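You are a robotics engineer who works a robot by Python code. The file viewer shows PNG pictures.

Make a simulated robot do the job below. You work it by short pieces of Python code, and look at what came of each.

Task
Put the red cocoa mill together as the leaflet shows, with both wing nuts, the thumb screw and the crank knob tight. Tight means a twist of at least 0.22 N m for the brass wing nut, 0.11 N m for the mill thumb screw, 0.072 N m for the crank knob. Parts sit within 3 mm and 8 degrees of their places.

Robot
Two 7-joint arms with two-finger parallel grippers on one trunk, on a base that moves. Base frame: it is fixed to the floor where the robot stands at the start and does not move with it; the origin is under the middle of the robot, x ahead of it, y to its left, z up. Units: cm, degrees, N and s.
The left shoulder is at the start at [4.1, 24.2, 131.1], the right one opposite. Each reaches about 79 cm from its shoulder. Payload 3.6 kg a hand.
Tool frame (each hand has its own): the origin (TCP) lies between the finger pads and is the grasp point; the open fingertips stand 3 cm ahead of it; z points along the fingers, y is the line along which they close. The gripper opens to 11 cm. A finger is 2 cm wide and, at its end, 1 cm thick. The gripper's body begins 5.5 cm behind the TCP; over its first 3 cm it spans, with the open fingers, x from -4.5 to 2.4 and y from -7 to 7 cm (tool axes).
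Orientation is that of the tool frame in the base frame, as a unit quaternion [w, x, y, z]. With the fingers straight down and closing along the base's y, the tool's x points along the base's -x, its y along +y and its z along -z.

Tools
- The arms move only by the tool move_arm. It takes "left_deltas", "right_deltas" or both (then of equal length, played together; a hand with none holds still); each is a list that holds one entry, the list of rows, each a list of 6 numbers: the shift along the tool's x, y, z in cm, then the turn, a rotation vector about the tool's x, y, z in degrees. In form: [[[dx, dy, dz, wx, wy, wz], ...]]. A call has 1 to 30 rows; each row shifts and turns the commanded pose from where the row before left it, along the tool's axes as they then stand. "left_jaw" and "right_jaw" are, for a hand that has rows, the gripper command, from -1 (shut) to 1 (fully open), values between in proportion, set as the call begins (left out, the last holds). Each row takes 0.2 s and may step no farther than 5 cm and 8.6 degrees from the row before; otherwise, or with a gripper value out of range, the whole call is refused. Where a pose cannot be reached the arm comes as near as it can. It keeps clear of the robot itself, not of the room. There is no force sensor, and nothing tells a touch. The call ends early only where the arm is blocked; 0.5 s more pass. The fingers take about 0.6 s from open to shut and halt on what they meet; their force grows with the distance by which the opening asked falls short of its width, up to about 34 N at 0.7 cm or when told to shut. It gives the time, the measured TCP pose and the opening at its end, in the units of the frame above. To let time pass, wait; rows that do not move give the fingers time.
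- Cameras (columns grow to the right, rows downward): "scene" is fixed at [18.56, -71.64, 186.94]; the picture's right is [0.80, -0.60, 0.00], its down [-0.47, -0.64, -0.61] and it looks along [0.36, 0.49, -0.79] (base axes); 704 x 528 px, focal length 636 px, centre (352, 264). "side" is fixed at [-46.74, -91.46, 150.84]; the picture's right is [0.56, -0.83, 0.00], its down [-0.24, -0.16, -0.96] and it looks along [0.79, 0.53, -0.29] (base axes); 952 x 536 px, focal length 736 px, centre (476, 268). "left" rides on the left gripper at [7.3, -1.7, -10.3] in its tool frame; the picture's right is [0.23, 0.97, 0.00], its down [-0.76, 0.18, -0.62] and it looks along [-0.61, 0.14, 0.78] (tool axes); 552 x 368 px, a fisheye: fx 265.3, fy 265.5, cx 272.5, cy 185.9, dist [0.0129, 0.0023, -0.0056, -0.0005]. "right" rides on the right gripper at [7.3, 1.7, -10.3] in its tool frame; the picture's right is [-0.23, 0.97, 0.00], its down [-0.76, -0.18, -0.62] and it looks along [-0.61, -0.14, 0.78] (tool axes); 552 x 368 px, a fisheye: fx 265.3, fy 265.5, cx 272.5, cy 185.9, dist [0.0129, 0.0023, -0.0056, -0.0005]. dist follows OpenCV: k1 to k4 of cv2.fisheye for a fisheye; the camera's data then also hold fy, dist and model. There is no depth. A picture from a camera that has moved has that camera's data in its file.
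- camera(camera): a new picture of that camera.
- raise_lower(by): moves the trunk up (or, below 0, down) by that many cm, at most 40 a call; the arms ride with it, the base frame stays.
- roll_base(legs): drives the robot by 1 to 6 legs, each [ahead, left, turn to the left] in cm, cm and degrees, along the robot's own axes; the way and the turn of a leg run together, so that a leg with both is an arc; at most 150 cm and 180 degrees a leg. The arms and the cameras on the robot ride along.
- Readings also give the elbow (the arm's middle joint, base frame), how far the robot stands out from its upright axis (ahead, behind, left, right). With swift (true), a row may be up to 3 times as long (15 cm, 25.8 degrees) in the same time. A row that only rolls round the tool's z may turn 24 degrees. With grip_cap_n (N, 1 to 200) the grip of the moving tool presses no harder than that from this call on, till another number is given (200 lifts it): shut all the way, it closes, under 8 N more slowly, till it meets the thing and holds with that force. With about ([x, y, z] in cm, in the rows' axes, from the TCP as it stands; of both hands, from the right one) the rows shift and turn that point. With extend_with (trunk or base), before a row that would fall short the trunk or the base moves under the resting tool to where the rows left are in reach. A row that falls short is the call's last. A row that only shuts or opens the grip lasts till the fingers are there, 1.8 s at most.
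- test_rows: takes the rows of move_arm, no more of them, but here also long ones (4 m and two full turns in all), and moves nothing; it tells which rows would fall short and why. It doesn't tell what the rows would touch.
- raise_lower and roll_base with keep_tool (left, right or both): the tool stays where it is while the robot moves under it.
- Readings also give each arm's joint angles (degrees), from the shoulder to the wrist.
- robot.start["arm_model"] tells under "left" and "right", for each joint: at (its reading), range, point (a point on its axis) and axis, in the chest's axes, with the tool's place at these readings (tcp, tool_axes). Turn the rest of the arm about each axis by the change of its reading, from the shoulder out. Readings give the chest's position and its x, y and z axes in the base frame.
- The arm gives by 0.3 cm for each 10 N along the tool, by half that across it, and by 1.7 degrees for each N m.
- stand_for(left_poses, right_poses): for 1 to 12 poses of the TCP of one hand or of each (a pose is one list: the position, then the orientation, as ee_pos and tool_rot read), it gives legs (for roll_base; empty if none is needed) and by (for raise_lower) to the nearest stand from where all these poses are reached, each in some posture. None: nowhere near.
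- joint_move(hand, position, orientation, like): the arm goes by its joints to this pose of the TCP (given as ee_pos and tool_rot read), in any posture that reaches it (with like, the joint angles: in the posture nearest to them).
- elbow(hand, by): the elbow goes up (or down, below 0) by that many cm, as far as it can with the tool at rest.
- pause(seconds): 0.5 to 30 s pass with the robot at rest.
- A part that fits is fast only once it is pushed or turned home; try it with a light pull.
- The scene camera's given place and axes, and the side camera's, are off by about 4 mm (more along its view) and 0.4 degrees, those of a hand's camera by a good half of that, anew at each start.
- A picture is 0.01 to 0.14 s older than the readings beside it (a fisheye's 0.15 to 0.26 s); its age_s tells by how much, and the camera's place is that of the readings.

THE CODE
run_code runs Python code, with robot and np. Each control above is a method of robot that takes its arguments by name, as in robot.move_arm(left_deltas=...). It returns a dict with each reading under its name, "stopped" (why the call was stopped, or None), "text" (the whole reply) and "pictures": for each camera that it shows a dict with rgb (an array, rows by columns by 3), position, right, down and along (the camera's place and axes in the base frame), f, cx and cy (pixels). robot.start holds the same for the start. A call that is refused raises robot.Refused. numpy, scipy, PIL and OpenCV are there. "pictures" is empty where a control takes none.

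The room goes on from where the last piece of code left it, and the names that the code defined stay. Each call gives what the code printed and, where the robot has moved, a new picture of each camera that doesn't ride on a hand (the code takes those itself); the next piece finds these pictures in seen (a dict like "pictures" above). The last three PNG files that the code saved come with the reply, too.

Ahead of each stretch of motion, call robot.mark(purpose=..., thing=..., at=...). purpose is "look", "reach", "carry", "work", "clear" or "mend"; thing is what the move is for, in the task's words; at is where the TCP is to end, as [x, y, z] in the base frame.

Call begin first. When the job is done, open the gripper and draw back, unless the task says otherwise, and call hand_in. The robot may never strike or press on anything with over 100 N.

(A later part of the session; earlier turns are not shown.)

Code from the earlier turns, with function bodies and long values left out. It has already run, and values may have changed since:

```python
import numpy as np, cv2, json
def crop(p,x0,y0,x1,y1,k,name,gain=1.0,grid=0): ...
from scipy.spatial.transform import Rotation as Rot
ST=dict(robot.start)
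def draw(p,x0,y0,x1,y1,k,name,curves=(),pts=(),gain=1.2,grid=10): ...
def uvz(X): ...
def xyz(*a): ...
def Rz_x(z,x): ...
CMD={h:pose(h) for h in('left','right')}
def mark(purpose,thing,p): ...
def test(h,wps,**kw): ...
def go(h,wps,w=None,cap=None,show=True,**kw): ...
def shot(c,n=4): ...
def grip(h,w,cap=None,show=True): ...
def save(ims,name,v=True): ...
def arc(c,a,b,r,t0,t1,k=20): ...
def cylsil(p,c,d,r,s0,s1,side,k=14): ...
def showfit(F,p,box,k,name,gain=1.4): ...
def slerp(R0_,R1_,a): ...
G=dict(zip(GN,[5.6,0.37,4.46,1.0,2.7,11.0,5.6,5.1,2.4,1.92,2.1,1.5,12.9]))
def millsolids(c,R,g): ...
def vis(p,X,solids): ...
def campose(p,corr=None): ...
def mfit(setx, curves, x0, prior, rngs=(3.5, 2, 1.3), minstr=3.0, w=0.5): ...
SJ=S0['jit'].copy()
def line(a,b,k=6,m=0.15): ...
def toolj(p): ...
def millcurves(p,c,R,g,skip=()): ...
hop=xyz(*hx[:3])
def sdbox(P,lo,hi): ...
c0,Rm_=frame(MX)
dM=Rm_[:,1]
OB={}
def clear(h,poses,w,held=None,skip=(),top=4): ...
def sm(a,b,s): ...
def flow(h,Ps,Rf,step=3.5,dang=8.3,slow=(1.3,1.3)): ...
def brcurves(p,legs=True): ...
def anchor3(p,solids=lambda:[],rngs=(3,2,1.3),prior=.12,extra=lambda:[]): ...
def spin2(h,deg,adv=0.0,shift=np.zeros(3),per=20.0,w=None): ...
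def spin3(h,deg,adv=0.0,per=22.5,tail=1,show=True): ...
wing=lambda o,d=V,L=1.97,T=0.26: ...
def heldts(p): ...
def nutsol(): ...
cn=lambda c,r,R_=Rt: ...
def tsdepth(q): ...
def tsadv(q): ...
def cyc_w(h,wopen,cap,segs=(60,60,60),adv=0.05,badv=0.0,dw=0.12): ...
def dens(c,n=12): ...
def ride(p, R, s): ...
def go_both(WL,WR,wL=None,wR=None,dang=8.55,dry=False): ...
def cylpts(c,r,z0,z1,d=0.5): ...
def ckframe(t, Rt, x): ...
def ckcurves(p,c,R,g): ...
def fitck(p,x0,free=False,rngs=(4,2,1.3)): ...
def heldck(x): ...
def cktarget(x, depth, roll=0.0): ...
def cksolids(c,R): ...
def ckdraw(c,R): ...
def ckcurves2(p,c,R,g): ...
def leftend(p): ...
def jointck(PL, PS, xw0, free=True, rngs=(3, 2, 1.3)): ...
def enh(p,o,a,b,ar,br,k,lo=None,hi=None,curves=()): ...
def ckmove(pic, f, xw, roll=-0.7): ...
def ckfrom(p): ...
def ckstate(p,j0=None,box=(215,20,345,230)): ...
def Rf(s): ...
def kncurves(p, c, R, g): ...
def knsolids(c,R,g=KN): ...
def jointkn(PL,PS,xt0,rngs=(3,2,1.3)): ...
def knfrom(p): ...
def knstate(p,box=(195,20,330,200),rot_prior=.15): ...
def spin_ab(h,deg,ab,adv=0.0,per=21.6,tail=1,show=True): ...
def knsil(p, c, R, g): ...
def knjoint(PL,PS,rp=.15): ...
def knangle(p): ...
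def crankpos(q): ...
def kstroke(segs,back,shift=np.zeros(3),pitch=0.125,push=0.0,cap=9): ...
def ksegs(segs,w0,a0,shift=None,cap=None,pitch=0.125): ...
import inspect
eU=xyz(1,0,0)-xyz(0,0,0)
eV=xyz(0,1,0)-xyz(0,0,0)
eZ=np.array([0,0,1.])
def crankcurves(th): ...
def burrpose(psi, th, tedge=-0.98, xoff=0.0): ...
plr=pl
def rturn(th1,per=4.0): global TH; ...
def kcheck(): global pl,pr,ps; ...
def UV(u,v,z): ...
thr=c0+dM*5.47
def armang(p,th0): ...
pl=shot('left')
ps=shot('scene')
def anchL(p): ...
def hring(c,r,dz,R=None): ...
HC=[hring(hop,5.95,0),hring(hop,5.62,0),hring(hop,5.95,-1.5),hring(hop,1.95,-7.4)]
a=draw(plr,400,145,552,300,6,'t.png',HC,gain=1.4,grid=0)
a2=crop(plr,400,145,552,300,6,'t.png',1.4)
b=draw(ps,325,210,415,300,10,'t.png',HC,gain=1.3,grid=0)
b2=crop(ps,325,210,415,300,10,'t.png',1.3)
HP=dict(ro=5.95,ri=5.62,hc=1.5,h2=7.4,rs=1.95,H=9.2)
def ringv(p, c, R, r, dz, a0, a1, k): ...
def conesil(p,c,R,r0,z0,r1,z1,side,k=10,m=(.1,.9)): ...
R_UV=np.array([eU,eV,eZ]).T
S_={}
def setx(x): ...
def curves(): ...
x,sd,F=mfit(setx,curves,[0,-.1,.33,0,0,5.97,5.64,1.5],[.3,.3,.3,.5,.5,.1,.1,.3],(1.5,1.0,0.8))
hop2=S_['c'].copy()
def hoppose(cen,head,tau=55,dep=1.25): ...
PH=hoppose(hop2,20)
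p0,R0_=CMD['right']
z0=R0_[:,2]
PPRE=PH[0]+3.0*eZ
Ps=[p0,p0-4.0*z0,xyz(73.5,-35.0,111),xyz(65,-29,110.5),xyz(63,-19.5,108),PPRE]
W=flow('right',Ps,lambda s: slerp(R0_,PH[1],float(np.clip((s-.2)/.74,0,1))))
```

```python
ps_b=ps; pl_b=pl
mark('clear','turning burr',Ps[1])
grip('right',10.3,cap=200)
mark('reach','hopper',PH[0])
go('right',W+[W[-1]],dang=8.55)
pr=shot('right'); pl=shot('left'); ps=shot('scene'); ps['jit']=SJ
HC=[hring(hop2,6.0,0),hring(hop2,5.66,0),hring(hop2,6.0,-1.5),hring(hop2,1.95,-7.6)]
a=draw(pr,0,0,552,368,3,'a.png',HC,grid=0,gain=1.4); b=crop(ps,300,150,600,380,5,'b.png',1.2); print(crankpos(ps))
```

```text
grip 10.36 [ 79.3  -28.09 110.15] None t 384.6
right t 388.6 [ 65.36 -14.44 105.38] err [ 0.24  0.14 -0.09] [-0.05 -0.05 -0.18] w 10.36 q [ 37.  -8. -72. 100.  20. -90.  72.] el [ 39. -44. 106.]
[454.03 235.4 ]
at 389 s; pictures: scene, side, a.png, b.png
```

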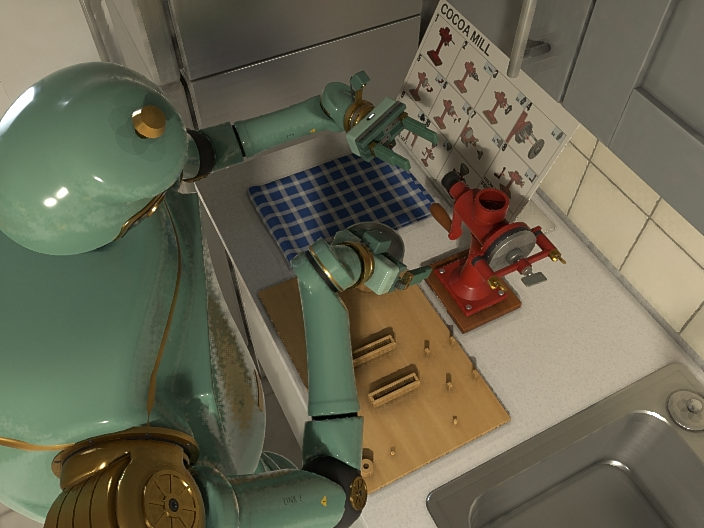

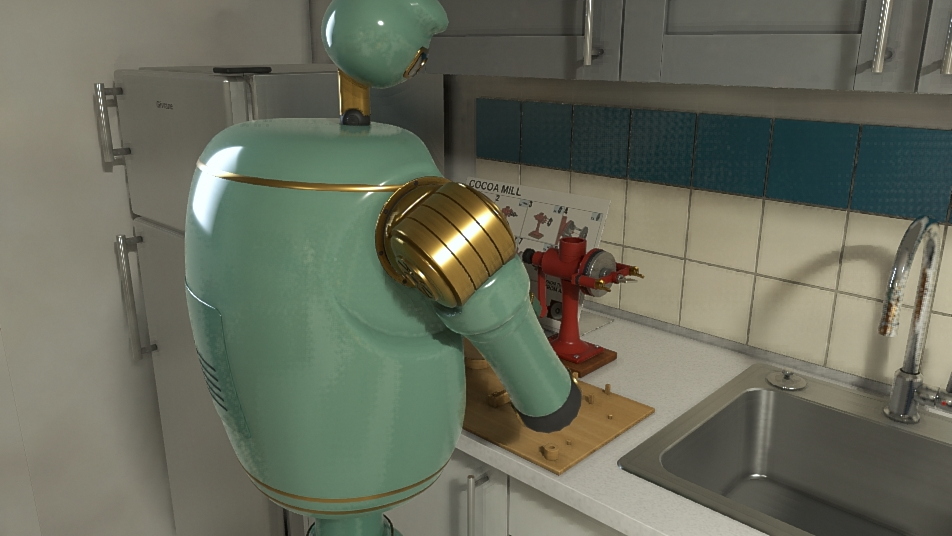

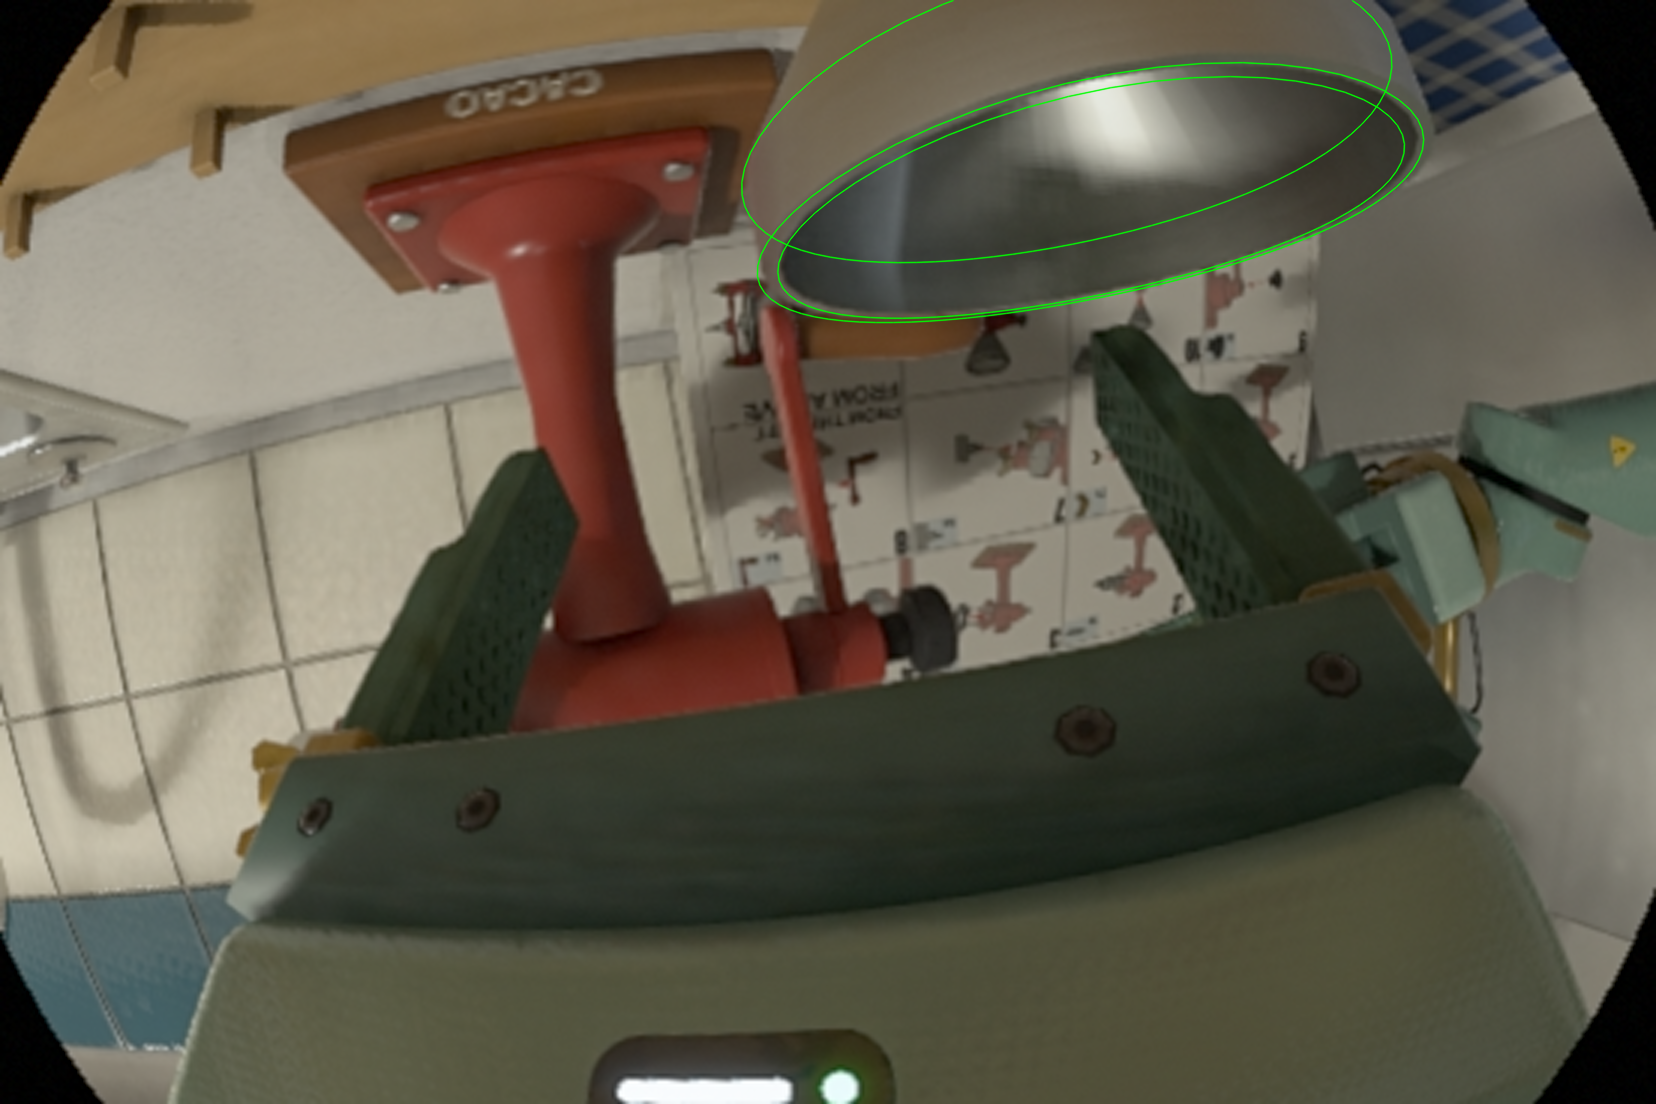

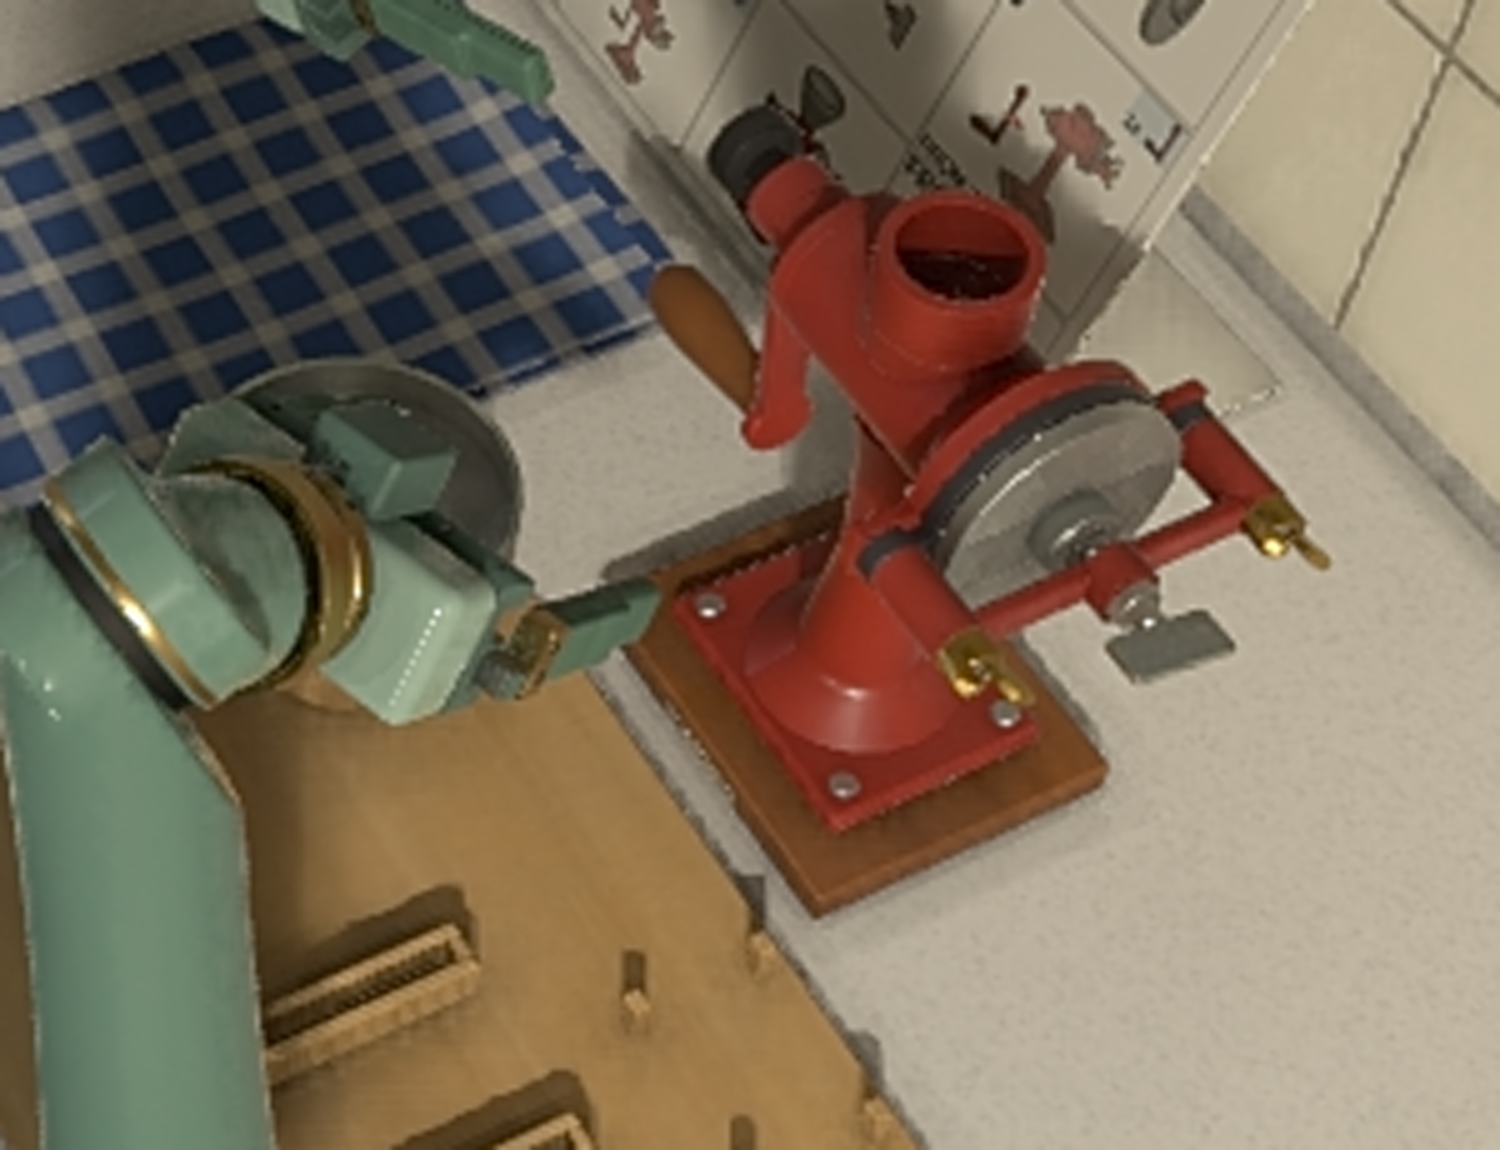

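```python
def rimcurves(p,c,R):
    C=[ringv(p,c,R,6.0,0,80,280,36),ringv(p,c,R,5.67,0,-75,75,30),ringv(p,c,R,5.67,0,80,110,5),ringv(p,c,R,5.67,0,-110,-80,5)]
    C+=[cylsil(p,c,R[:,2],6.0,-1.35,-0.2,s,6) for s in(-1,1)]
    return C
def setx(x): pr['jit']=x.copy()
def curves(): return [(pr,X,T,[]) for X,T in rimcurves(pr,hop2,R_UV)]
x,sd,F=mfit(setx,curves,np.zeros(6),[.25]*3+[.15]*3,(4,2,1.3)); t_,Rt_=toolj(pr)
print(x,sd,uvz(t_),'cmd',uvz(pr['cmd'][0]),'off',uvz(t_-pr['cmd'][0]),np.degrees(Rot.from_matrix(Rt_@pr['cmd'][1].T).as_rotvec()))
a=showfit(F,pr,(230,0,500,130),7,'a.png')
```

```text
[-0.06  0.02  0.22 -0.07  0.   -0.08] [0.03 0.02 0.02 0.07 0.15 0.06] [ 65.39 -14.47 105.4 ] cmd [ 65.12 -14.58 105.47] off [ 0.27  0.11 -0.07] [-0.07 -0.05 -0.23]
at 389 s; pictures: a.png
```

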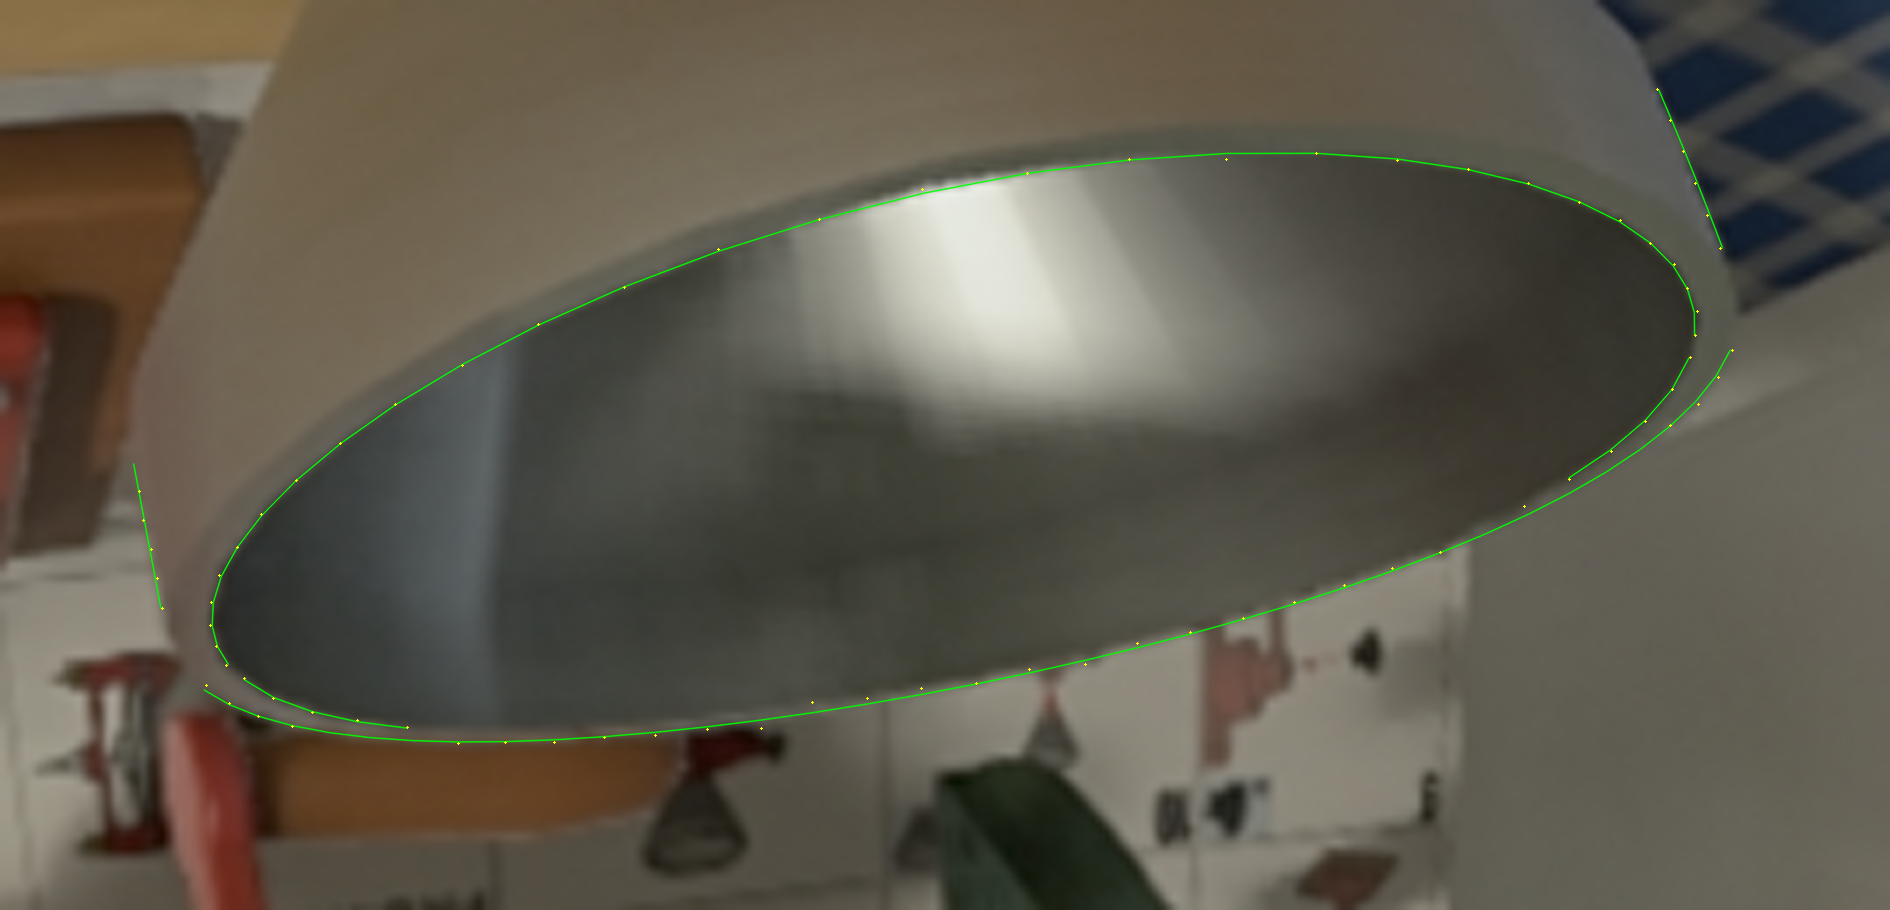

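```python
offH=t_-pr['cmd'][0]; pr_pre=pr
w=(PH[0]-offH,PH[1],0.8)
go('right',[w,w],w=1.9)
pr=shot('right')
def rimcurves2(p,c,R):
    C=[ringv(p,c,R,6.0,0,95,265,30),ringv(p,c,R,5.67,0,-60,60,24),ringv(p,c,R,6.0,0,-60,60,24)]
    C+=[cylsil(p,c,R[:,2],6.0,-1.35,-0.2,s,6) for s in(-1,1)]
    C+=[conesil(p,c,R,6.0,-1.5,1.95,-7.6,s) for s in(-1,1)]
    return C
def setx(x): pr['jit']=x.copy()
def curves(): return [(pr,X,T,[]) for X,T in rimcurves2(pr,hop2,R_UV)[:5]]
x,sd,F=mfit(setx,curves,pr_pre['jit'],[.15]*3+[.15]*3,(3,2,1.3)); t_,Rt_=toolj(pr)
print(x,sd,uvz(t_),'want',uvz(PH[0]),'tool-frame miss',PH[1].T@(t_-PH[0]))
a=showfit(F,pr,(200,0,520,200),6,'a.png')
b=draw(pr,200,0,520,200,6,'b.png',[X for X,T in rimcurves2(pr,hop2,R_UV)[5:]]+[hring(hop2,1.95,-7.6),hring(hop2,1.95,-9.5)],grid=0,gain=1.5)
```

```text
right t 389.9 [ 64.97 -14.54 102.61] err [0.12 0.15 0.08] [-0.05 -0.05 -0.18] w 1.85 q [ 36.  -6. -74.  98.  16. -86.  72.] el [ 38. -45. 106.]
[-0.17  0.01  0.15 -0.11 -0.02  0.15] [0.03 0.01 0.02 0.07 0.14 0.06] [ 65.04 -14.58 102.71] want [ 65.12 -14.58 102.47] tool-frame miss [-0.15  0.02 -0.21]
at 390 s; pictures: scene, side, a.png, b.png
```

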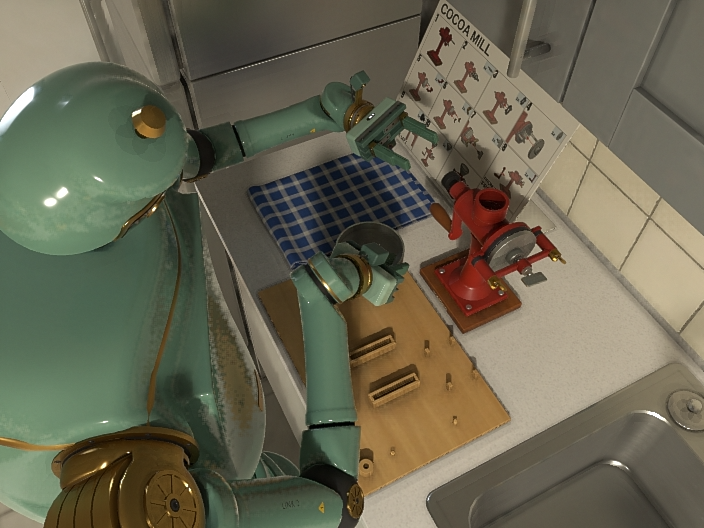

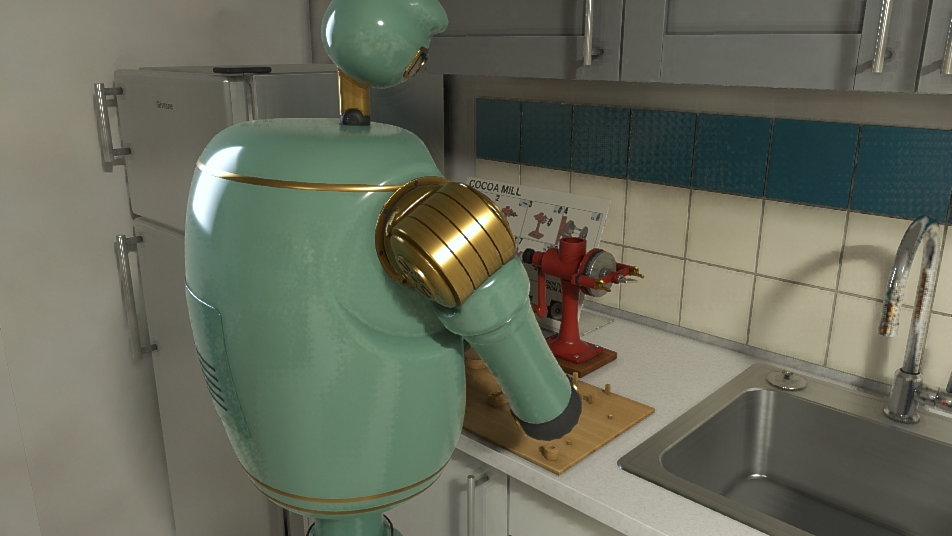

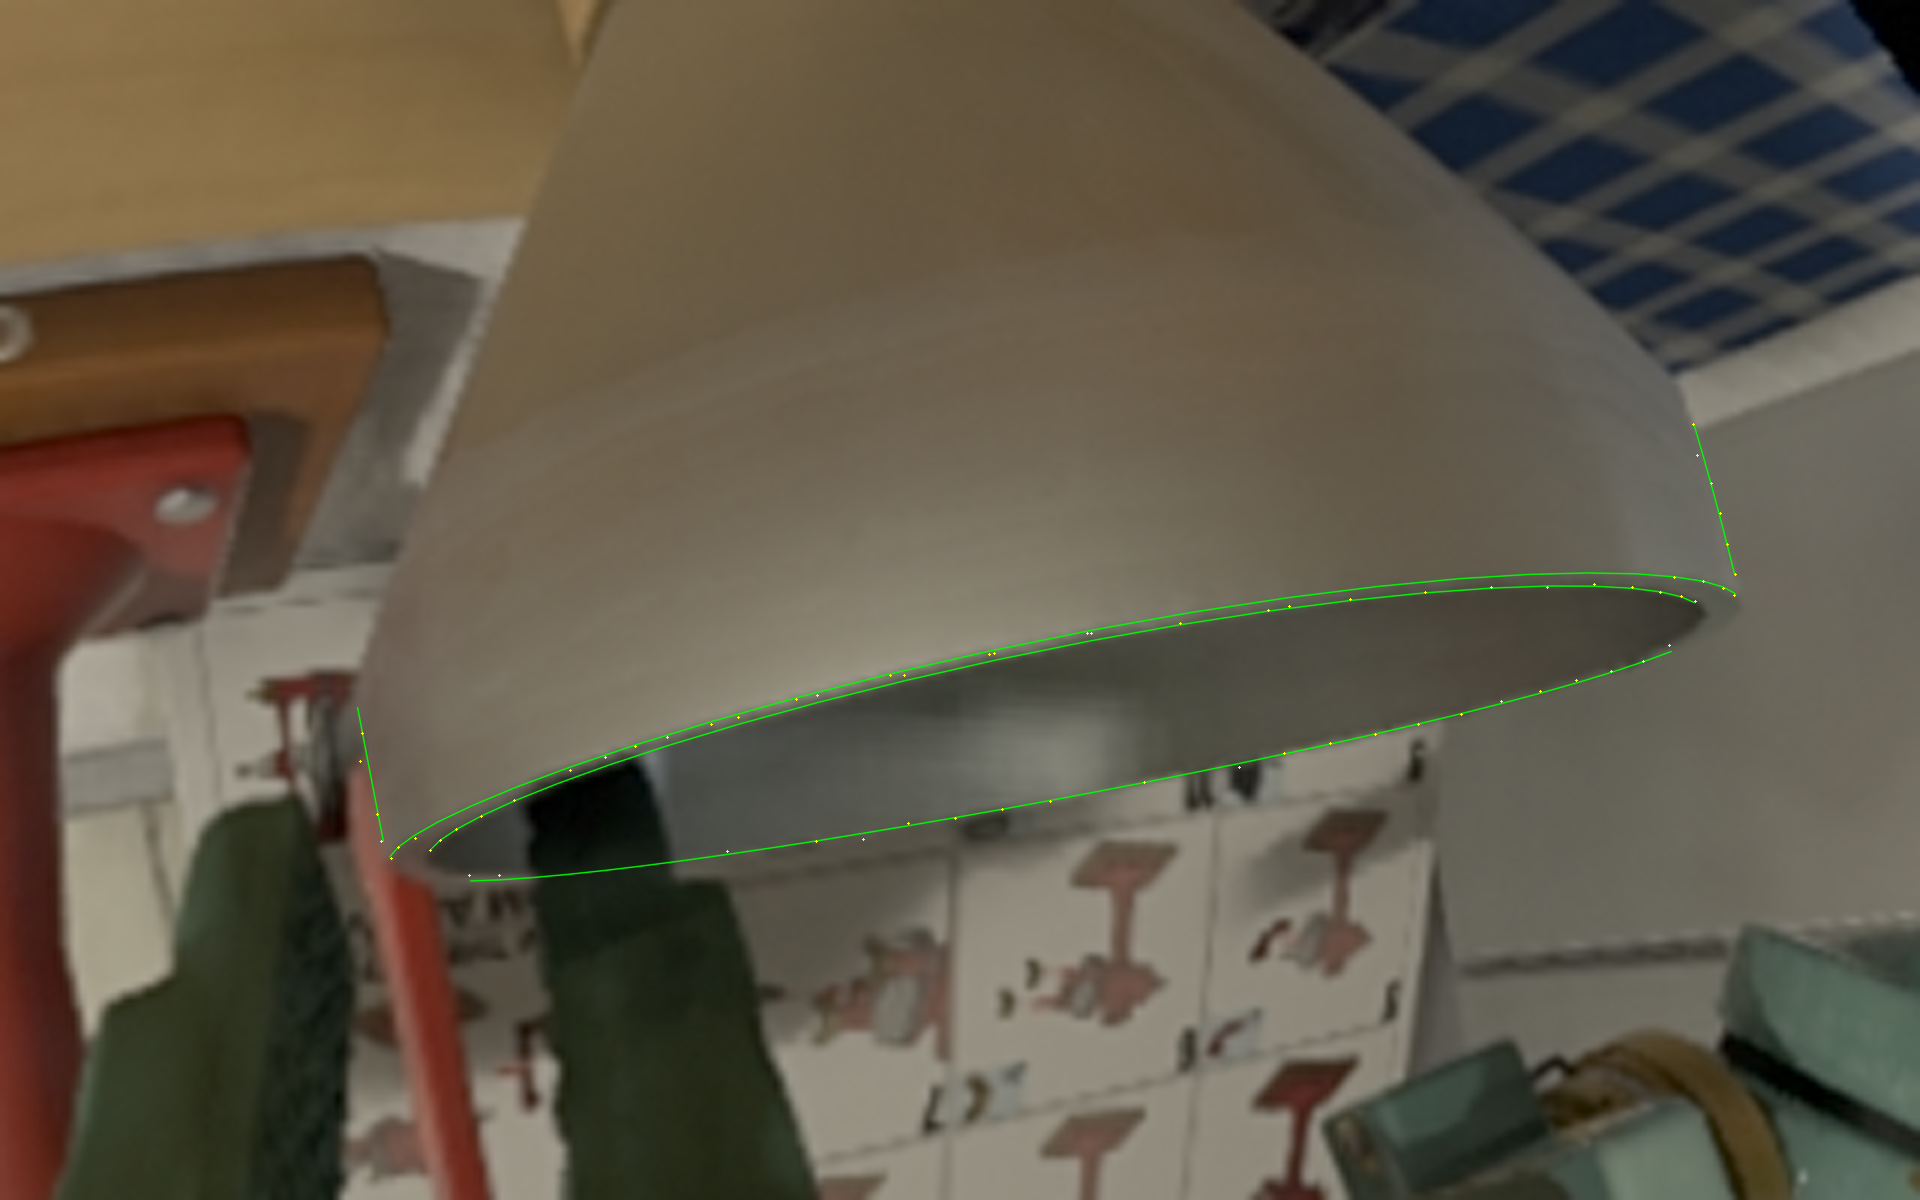

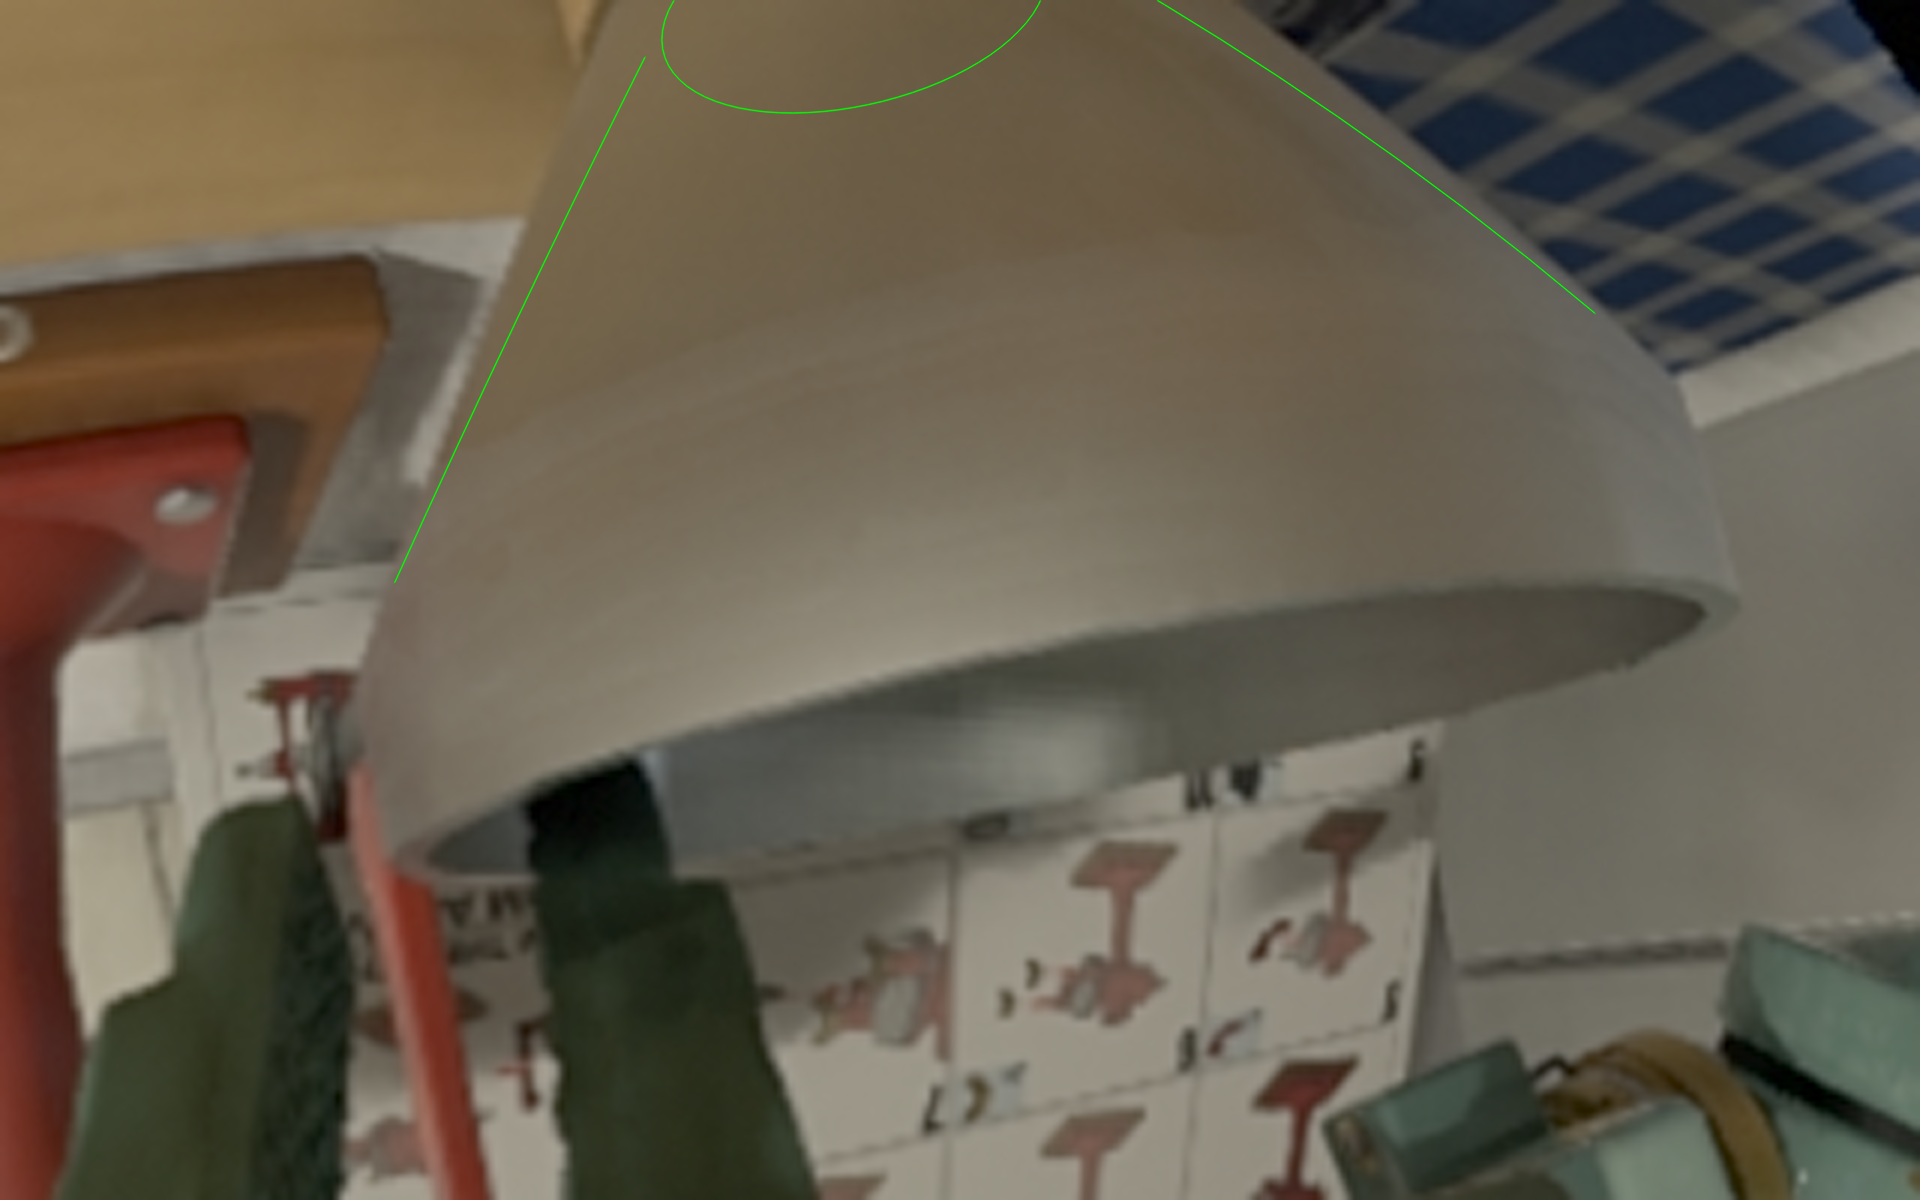

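```python
p,R=CMD['right']; tt=np.cos(np.radians(20))*eU+np.sin(np.radians(20))*eV
go('right',[(p-0.28*eZ+0.05*tt,R)])
grip('right',0)
robot.pause(seconds=0.5)
pr=shot('right'); ps=shot('scene'); ps['jit']=SJ
def hopintool(p,x0=None,pri=(.3,1.5)):
    # hopper pose in the right tool frame, from the right camera
    q=dict(p); q['jit']=np.zeros(6); t,Rt=toolj(q); c_t=PH[1].T@(hop2-PH[0]); R_t=PH[1].T@R_UV; s={}
    def setx(x): s['R']=R_t@Rot.from_rotvec(np.radians([x[3],x[4],0])).as_matrix(); s['c']=c_t+R_t@x[:3]
    def curves():
        c,R=t+Rt@s['c'],Rt@s['R']
        C=[ringv(q,c,R,6.0,0,110,265,30),ringv(q,c,R,5.68,0,-60,60,30)]+[cylsil(q,c,R[:,2],6.0,-1.35,-0.2,sd_,6) for sd_ in(-1,1)]+[conesil(q,c,R,6.0,-1.5,HP['r2'],-7.6,sd_,14) for sd_ in(-1,1)]
        return [(q,X,T,[]) for X,T in C]
    x,sd,F=mfit(setx,curves,np.zeros(5) if x0 is None else x0,[pri[0]]*3+[pri[1]]*2,(5,2.5,1.3)); return x,sd,s['c'],s['R'],q,F
# cone's slope from the picture before the pinch
prb=[p for p,_,_ in F][0]
def setx(x): HP['r2']=x[0]; HP['r0']=x[1]
def curves(): return [(prb,*conesil(prb,hop2,R_UV,HP['r0'],-1.5,HP['r2'],-7.6,s,14),[]) for s in(-1,1)]
x,sd,F=mfit(setx,curves,[2.45,6.0],[.3,.1],(5,2.5,1.3)); print('cone',x,sd)
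print('before',hopintool(prb)[:2])
xh,sd,cH,RH,q,F=hopintool(pr); print('after',xh,sd)
a=showfit(F,q,(200,0,520,200),6,'a.png')
```

```text
right t 390.3 [ 64.98 -14.68 102.43] err [ 0.08 -0.01  0.18] [-0.05 -0.05 -0.18] w 1.85 q [ 36.  -6. -74.  98.  16. -85.  72.] el [ 39. -45. 106.]
grip 0.39 [ 64.95 -14.65 102.39] None t 390.9
cone [2.52 6.01] [0.02 0.01]
before (array([-0.09, -0.2 , -0.01, -2.42, -1.24]), array([0.02, 0.01, 0.01, 0.09, 0.11]))
after [ 0.01  0.02  0.09  0.99 -0.24] [0.01 0.01 0.01 0.07 0.08]
at 391 s; pictures: scene, side, a.png
```

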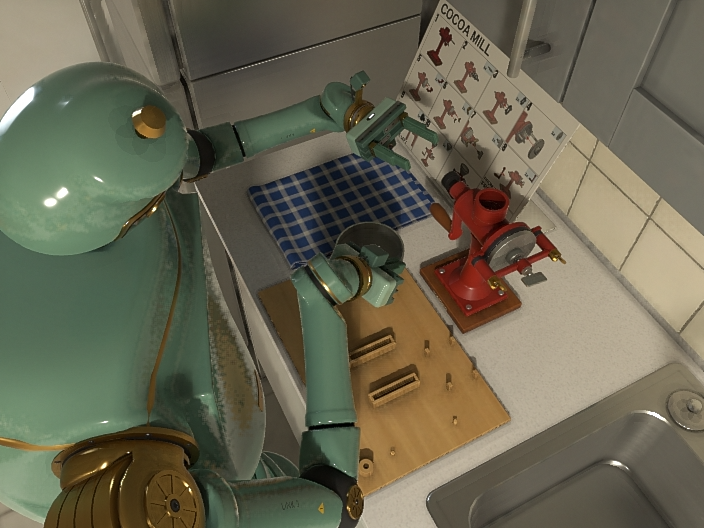

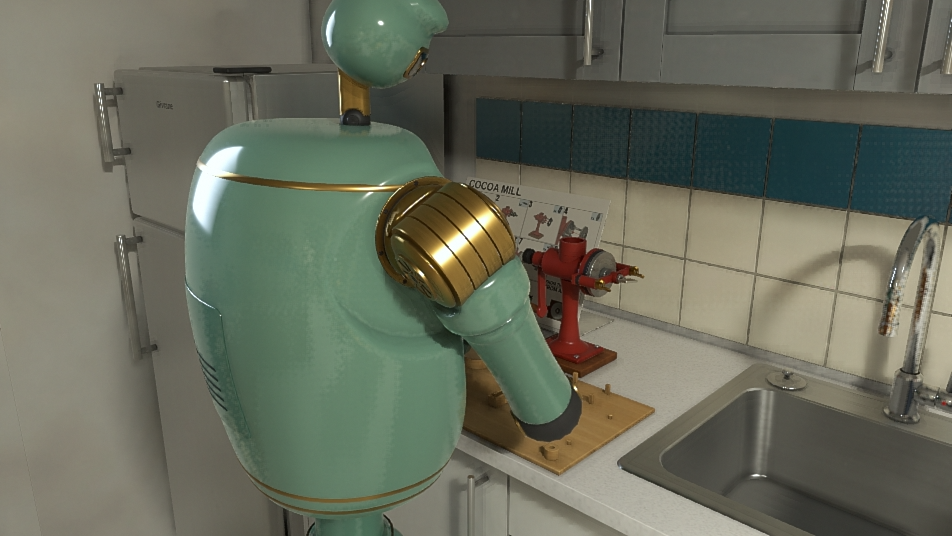

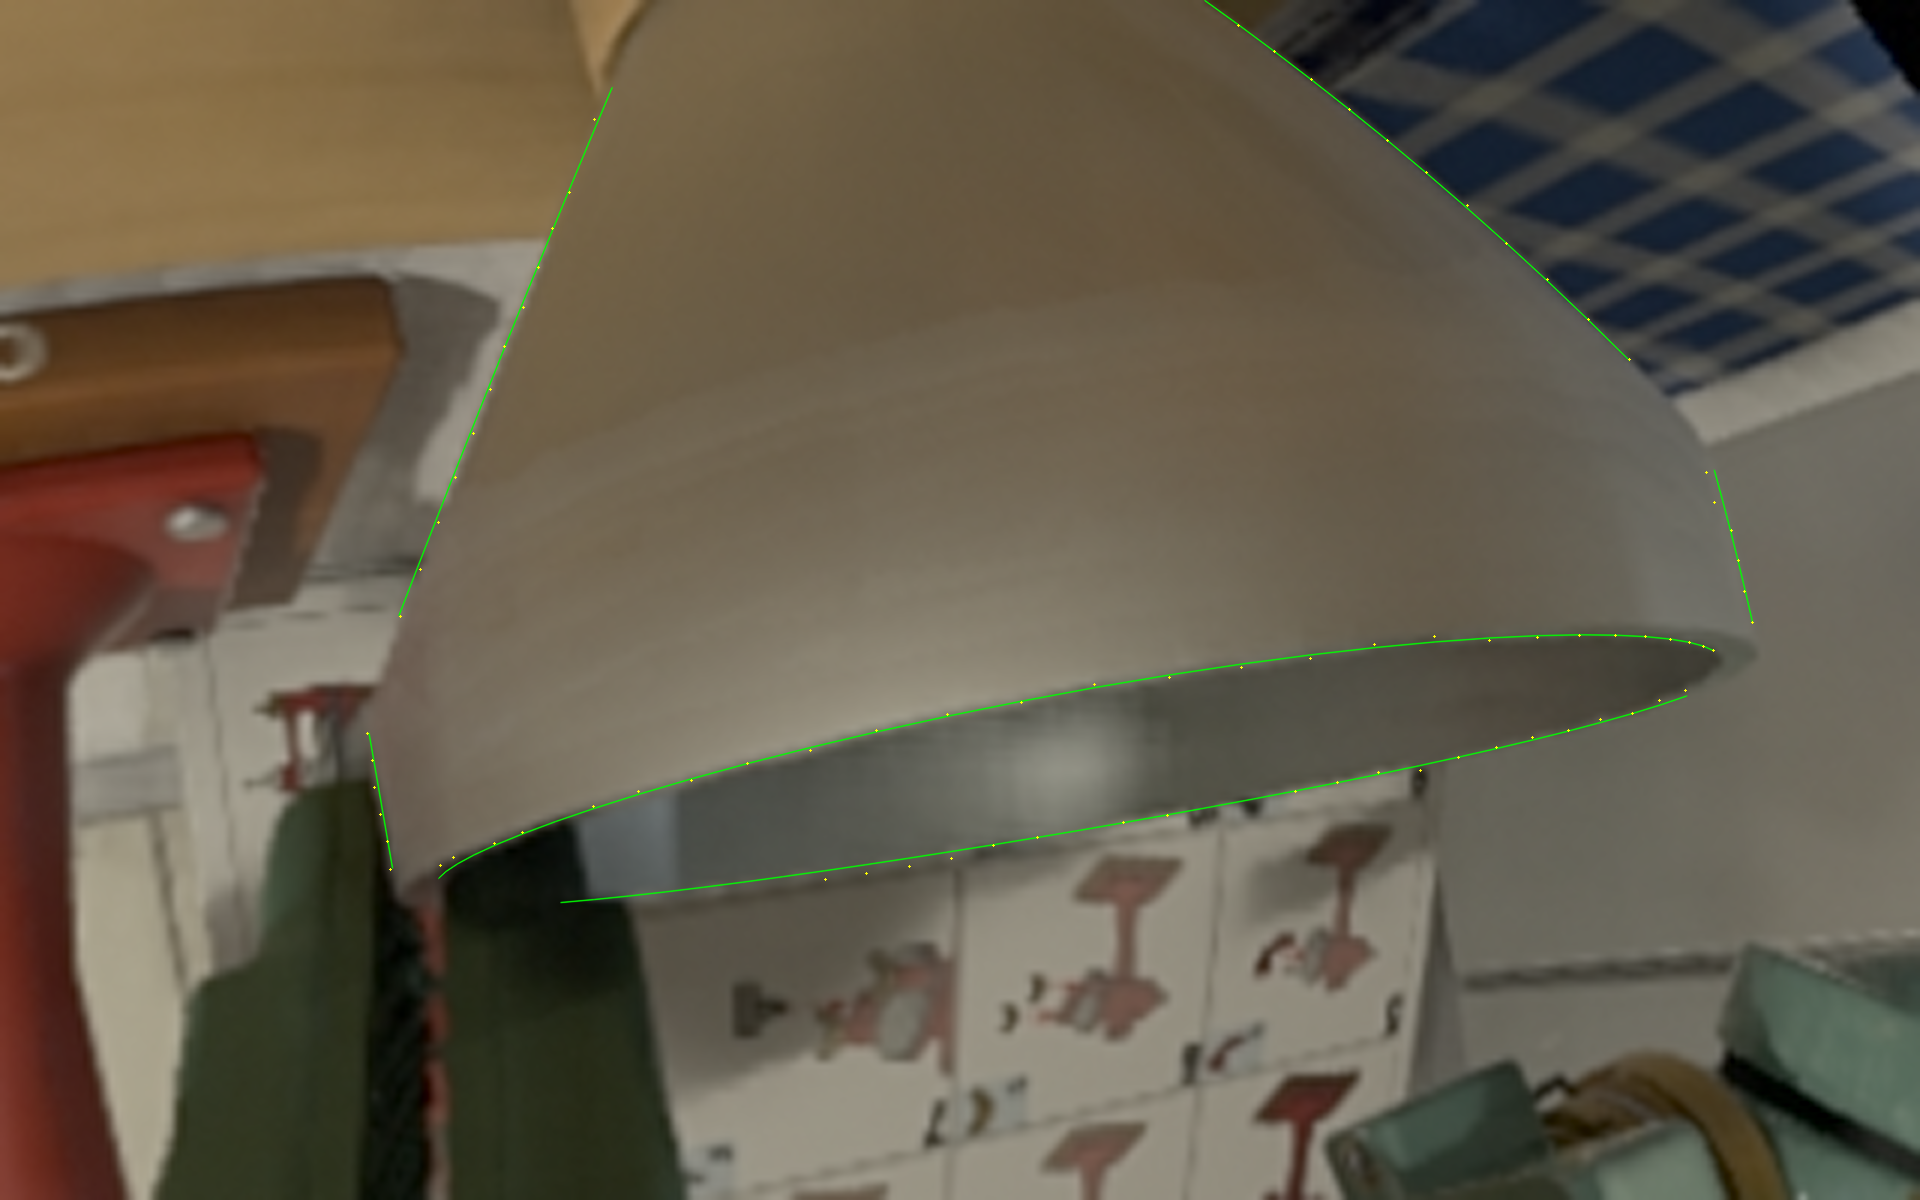

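```python
pr_g=pr
PHOV=hoppose(thr+eZ*10.6,15)
mark('carry','hopper',hoppose(thr+eZ*7.6,15)[0])
p,R=CMD['right']
go('right',[(p+0.6*eZ,R),(p+1.8*eZ,R),(p+3.5*eZ,R),(p+3.5*eZ,R)])
pr=shot('right'); ps=shot('scene'); ps['jit']=SJ; pd=shot('side'); pl=shot('left')
xh,sd,cH,RH,q,F=hopintool(pr,xh); print('after',xh,sd,ST['right_gripper_width'])
a=showfit(F,q,(200,0,520,200),5,'a.png'); b=crop(ps,290,190,440,320,7,'b.png',1.3)
```

```text
right t 392.6 [ 64.97 -14.62 105.88] err [0.07 0.05 0.13] [-0.22 -0.04 -0.14] w 0.39 q [ 37.  -8. -71. 101.  21. -92.  71.] el [ 39. -44. 107.]
after [ 0.03  0.03 -0.02 -0.04 -0.71] [0.01 0.01 0.01 0.08 0.08] 0.39
at 393 s; pictures: scene, side, a.png, b.png
```

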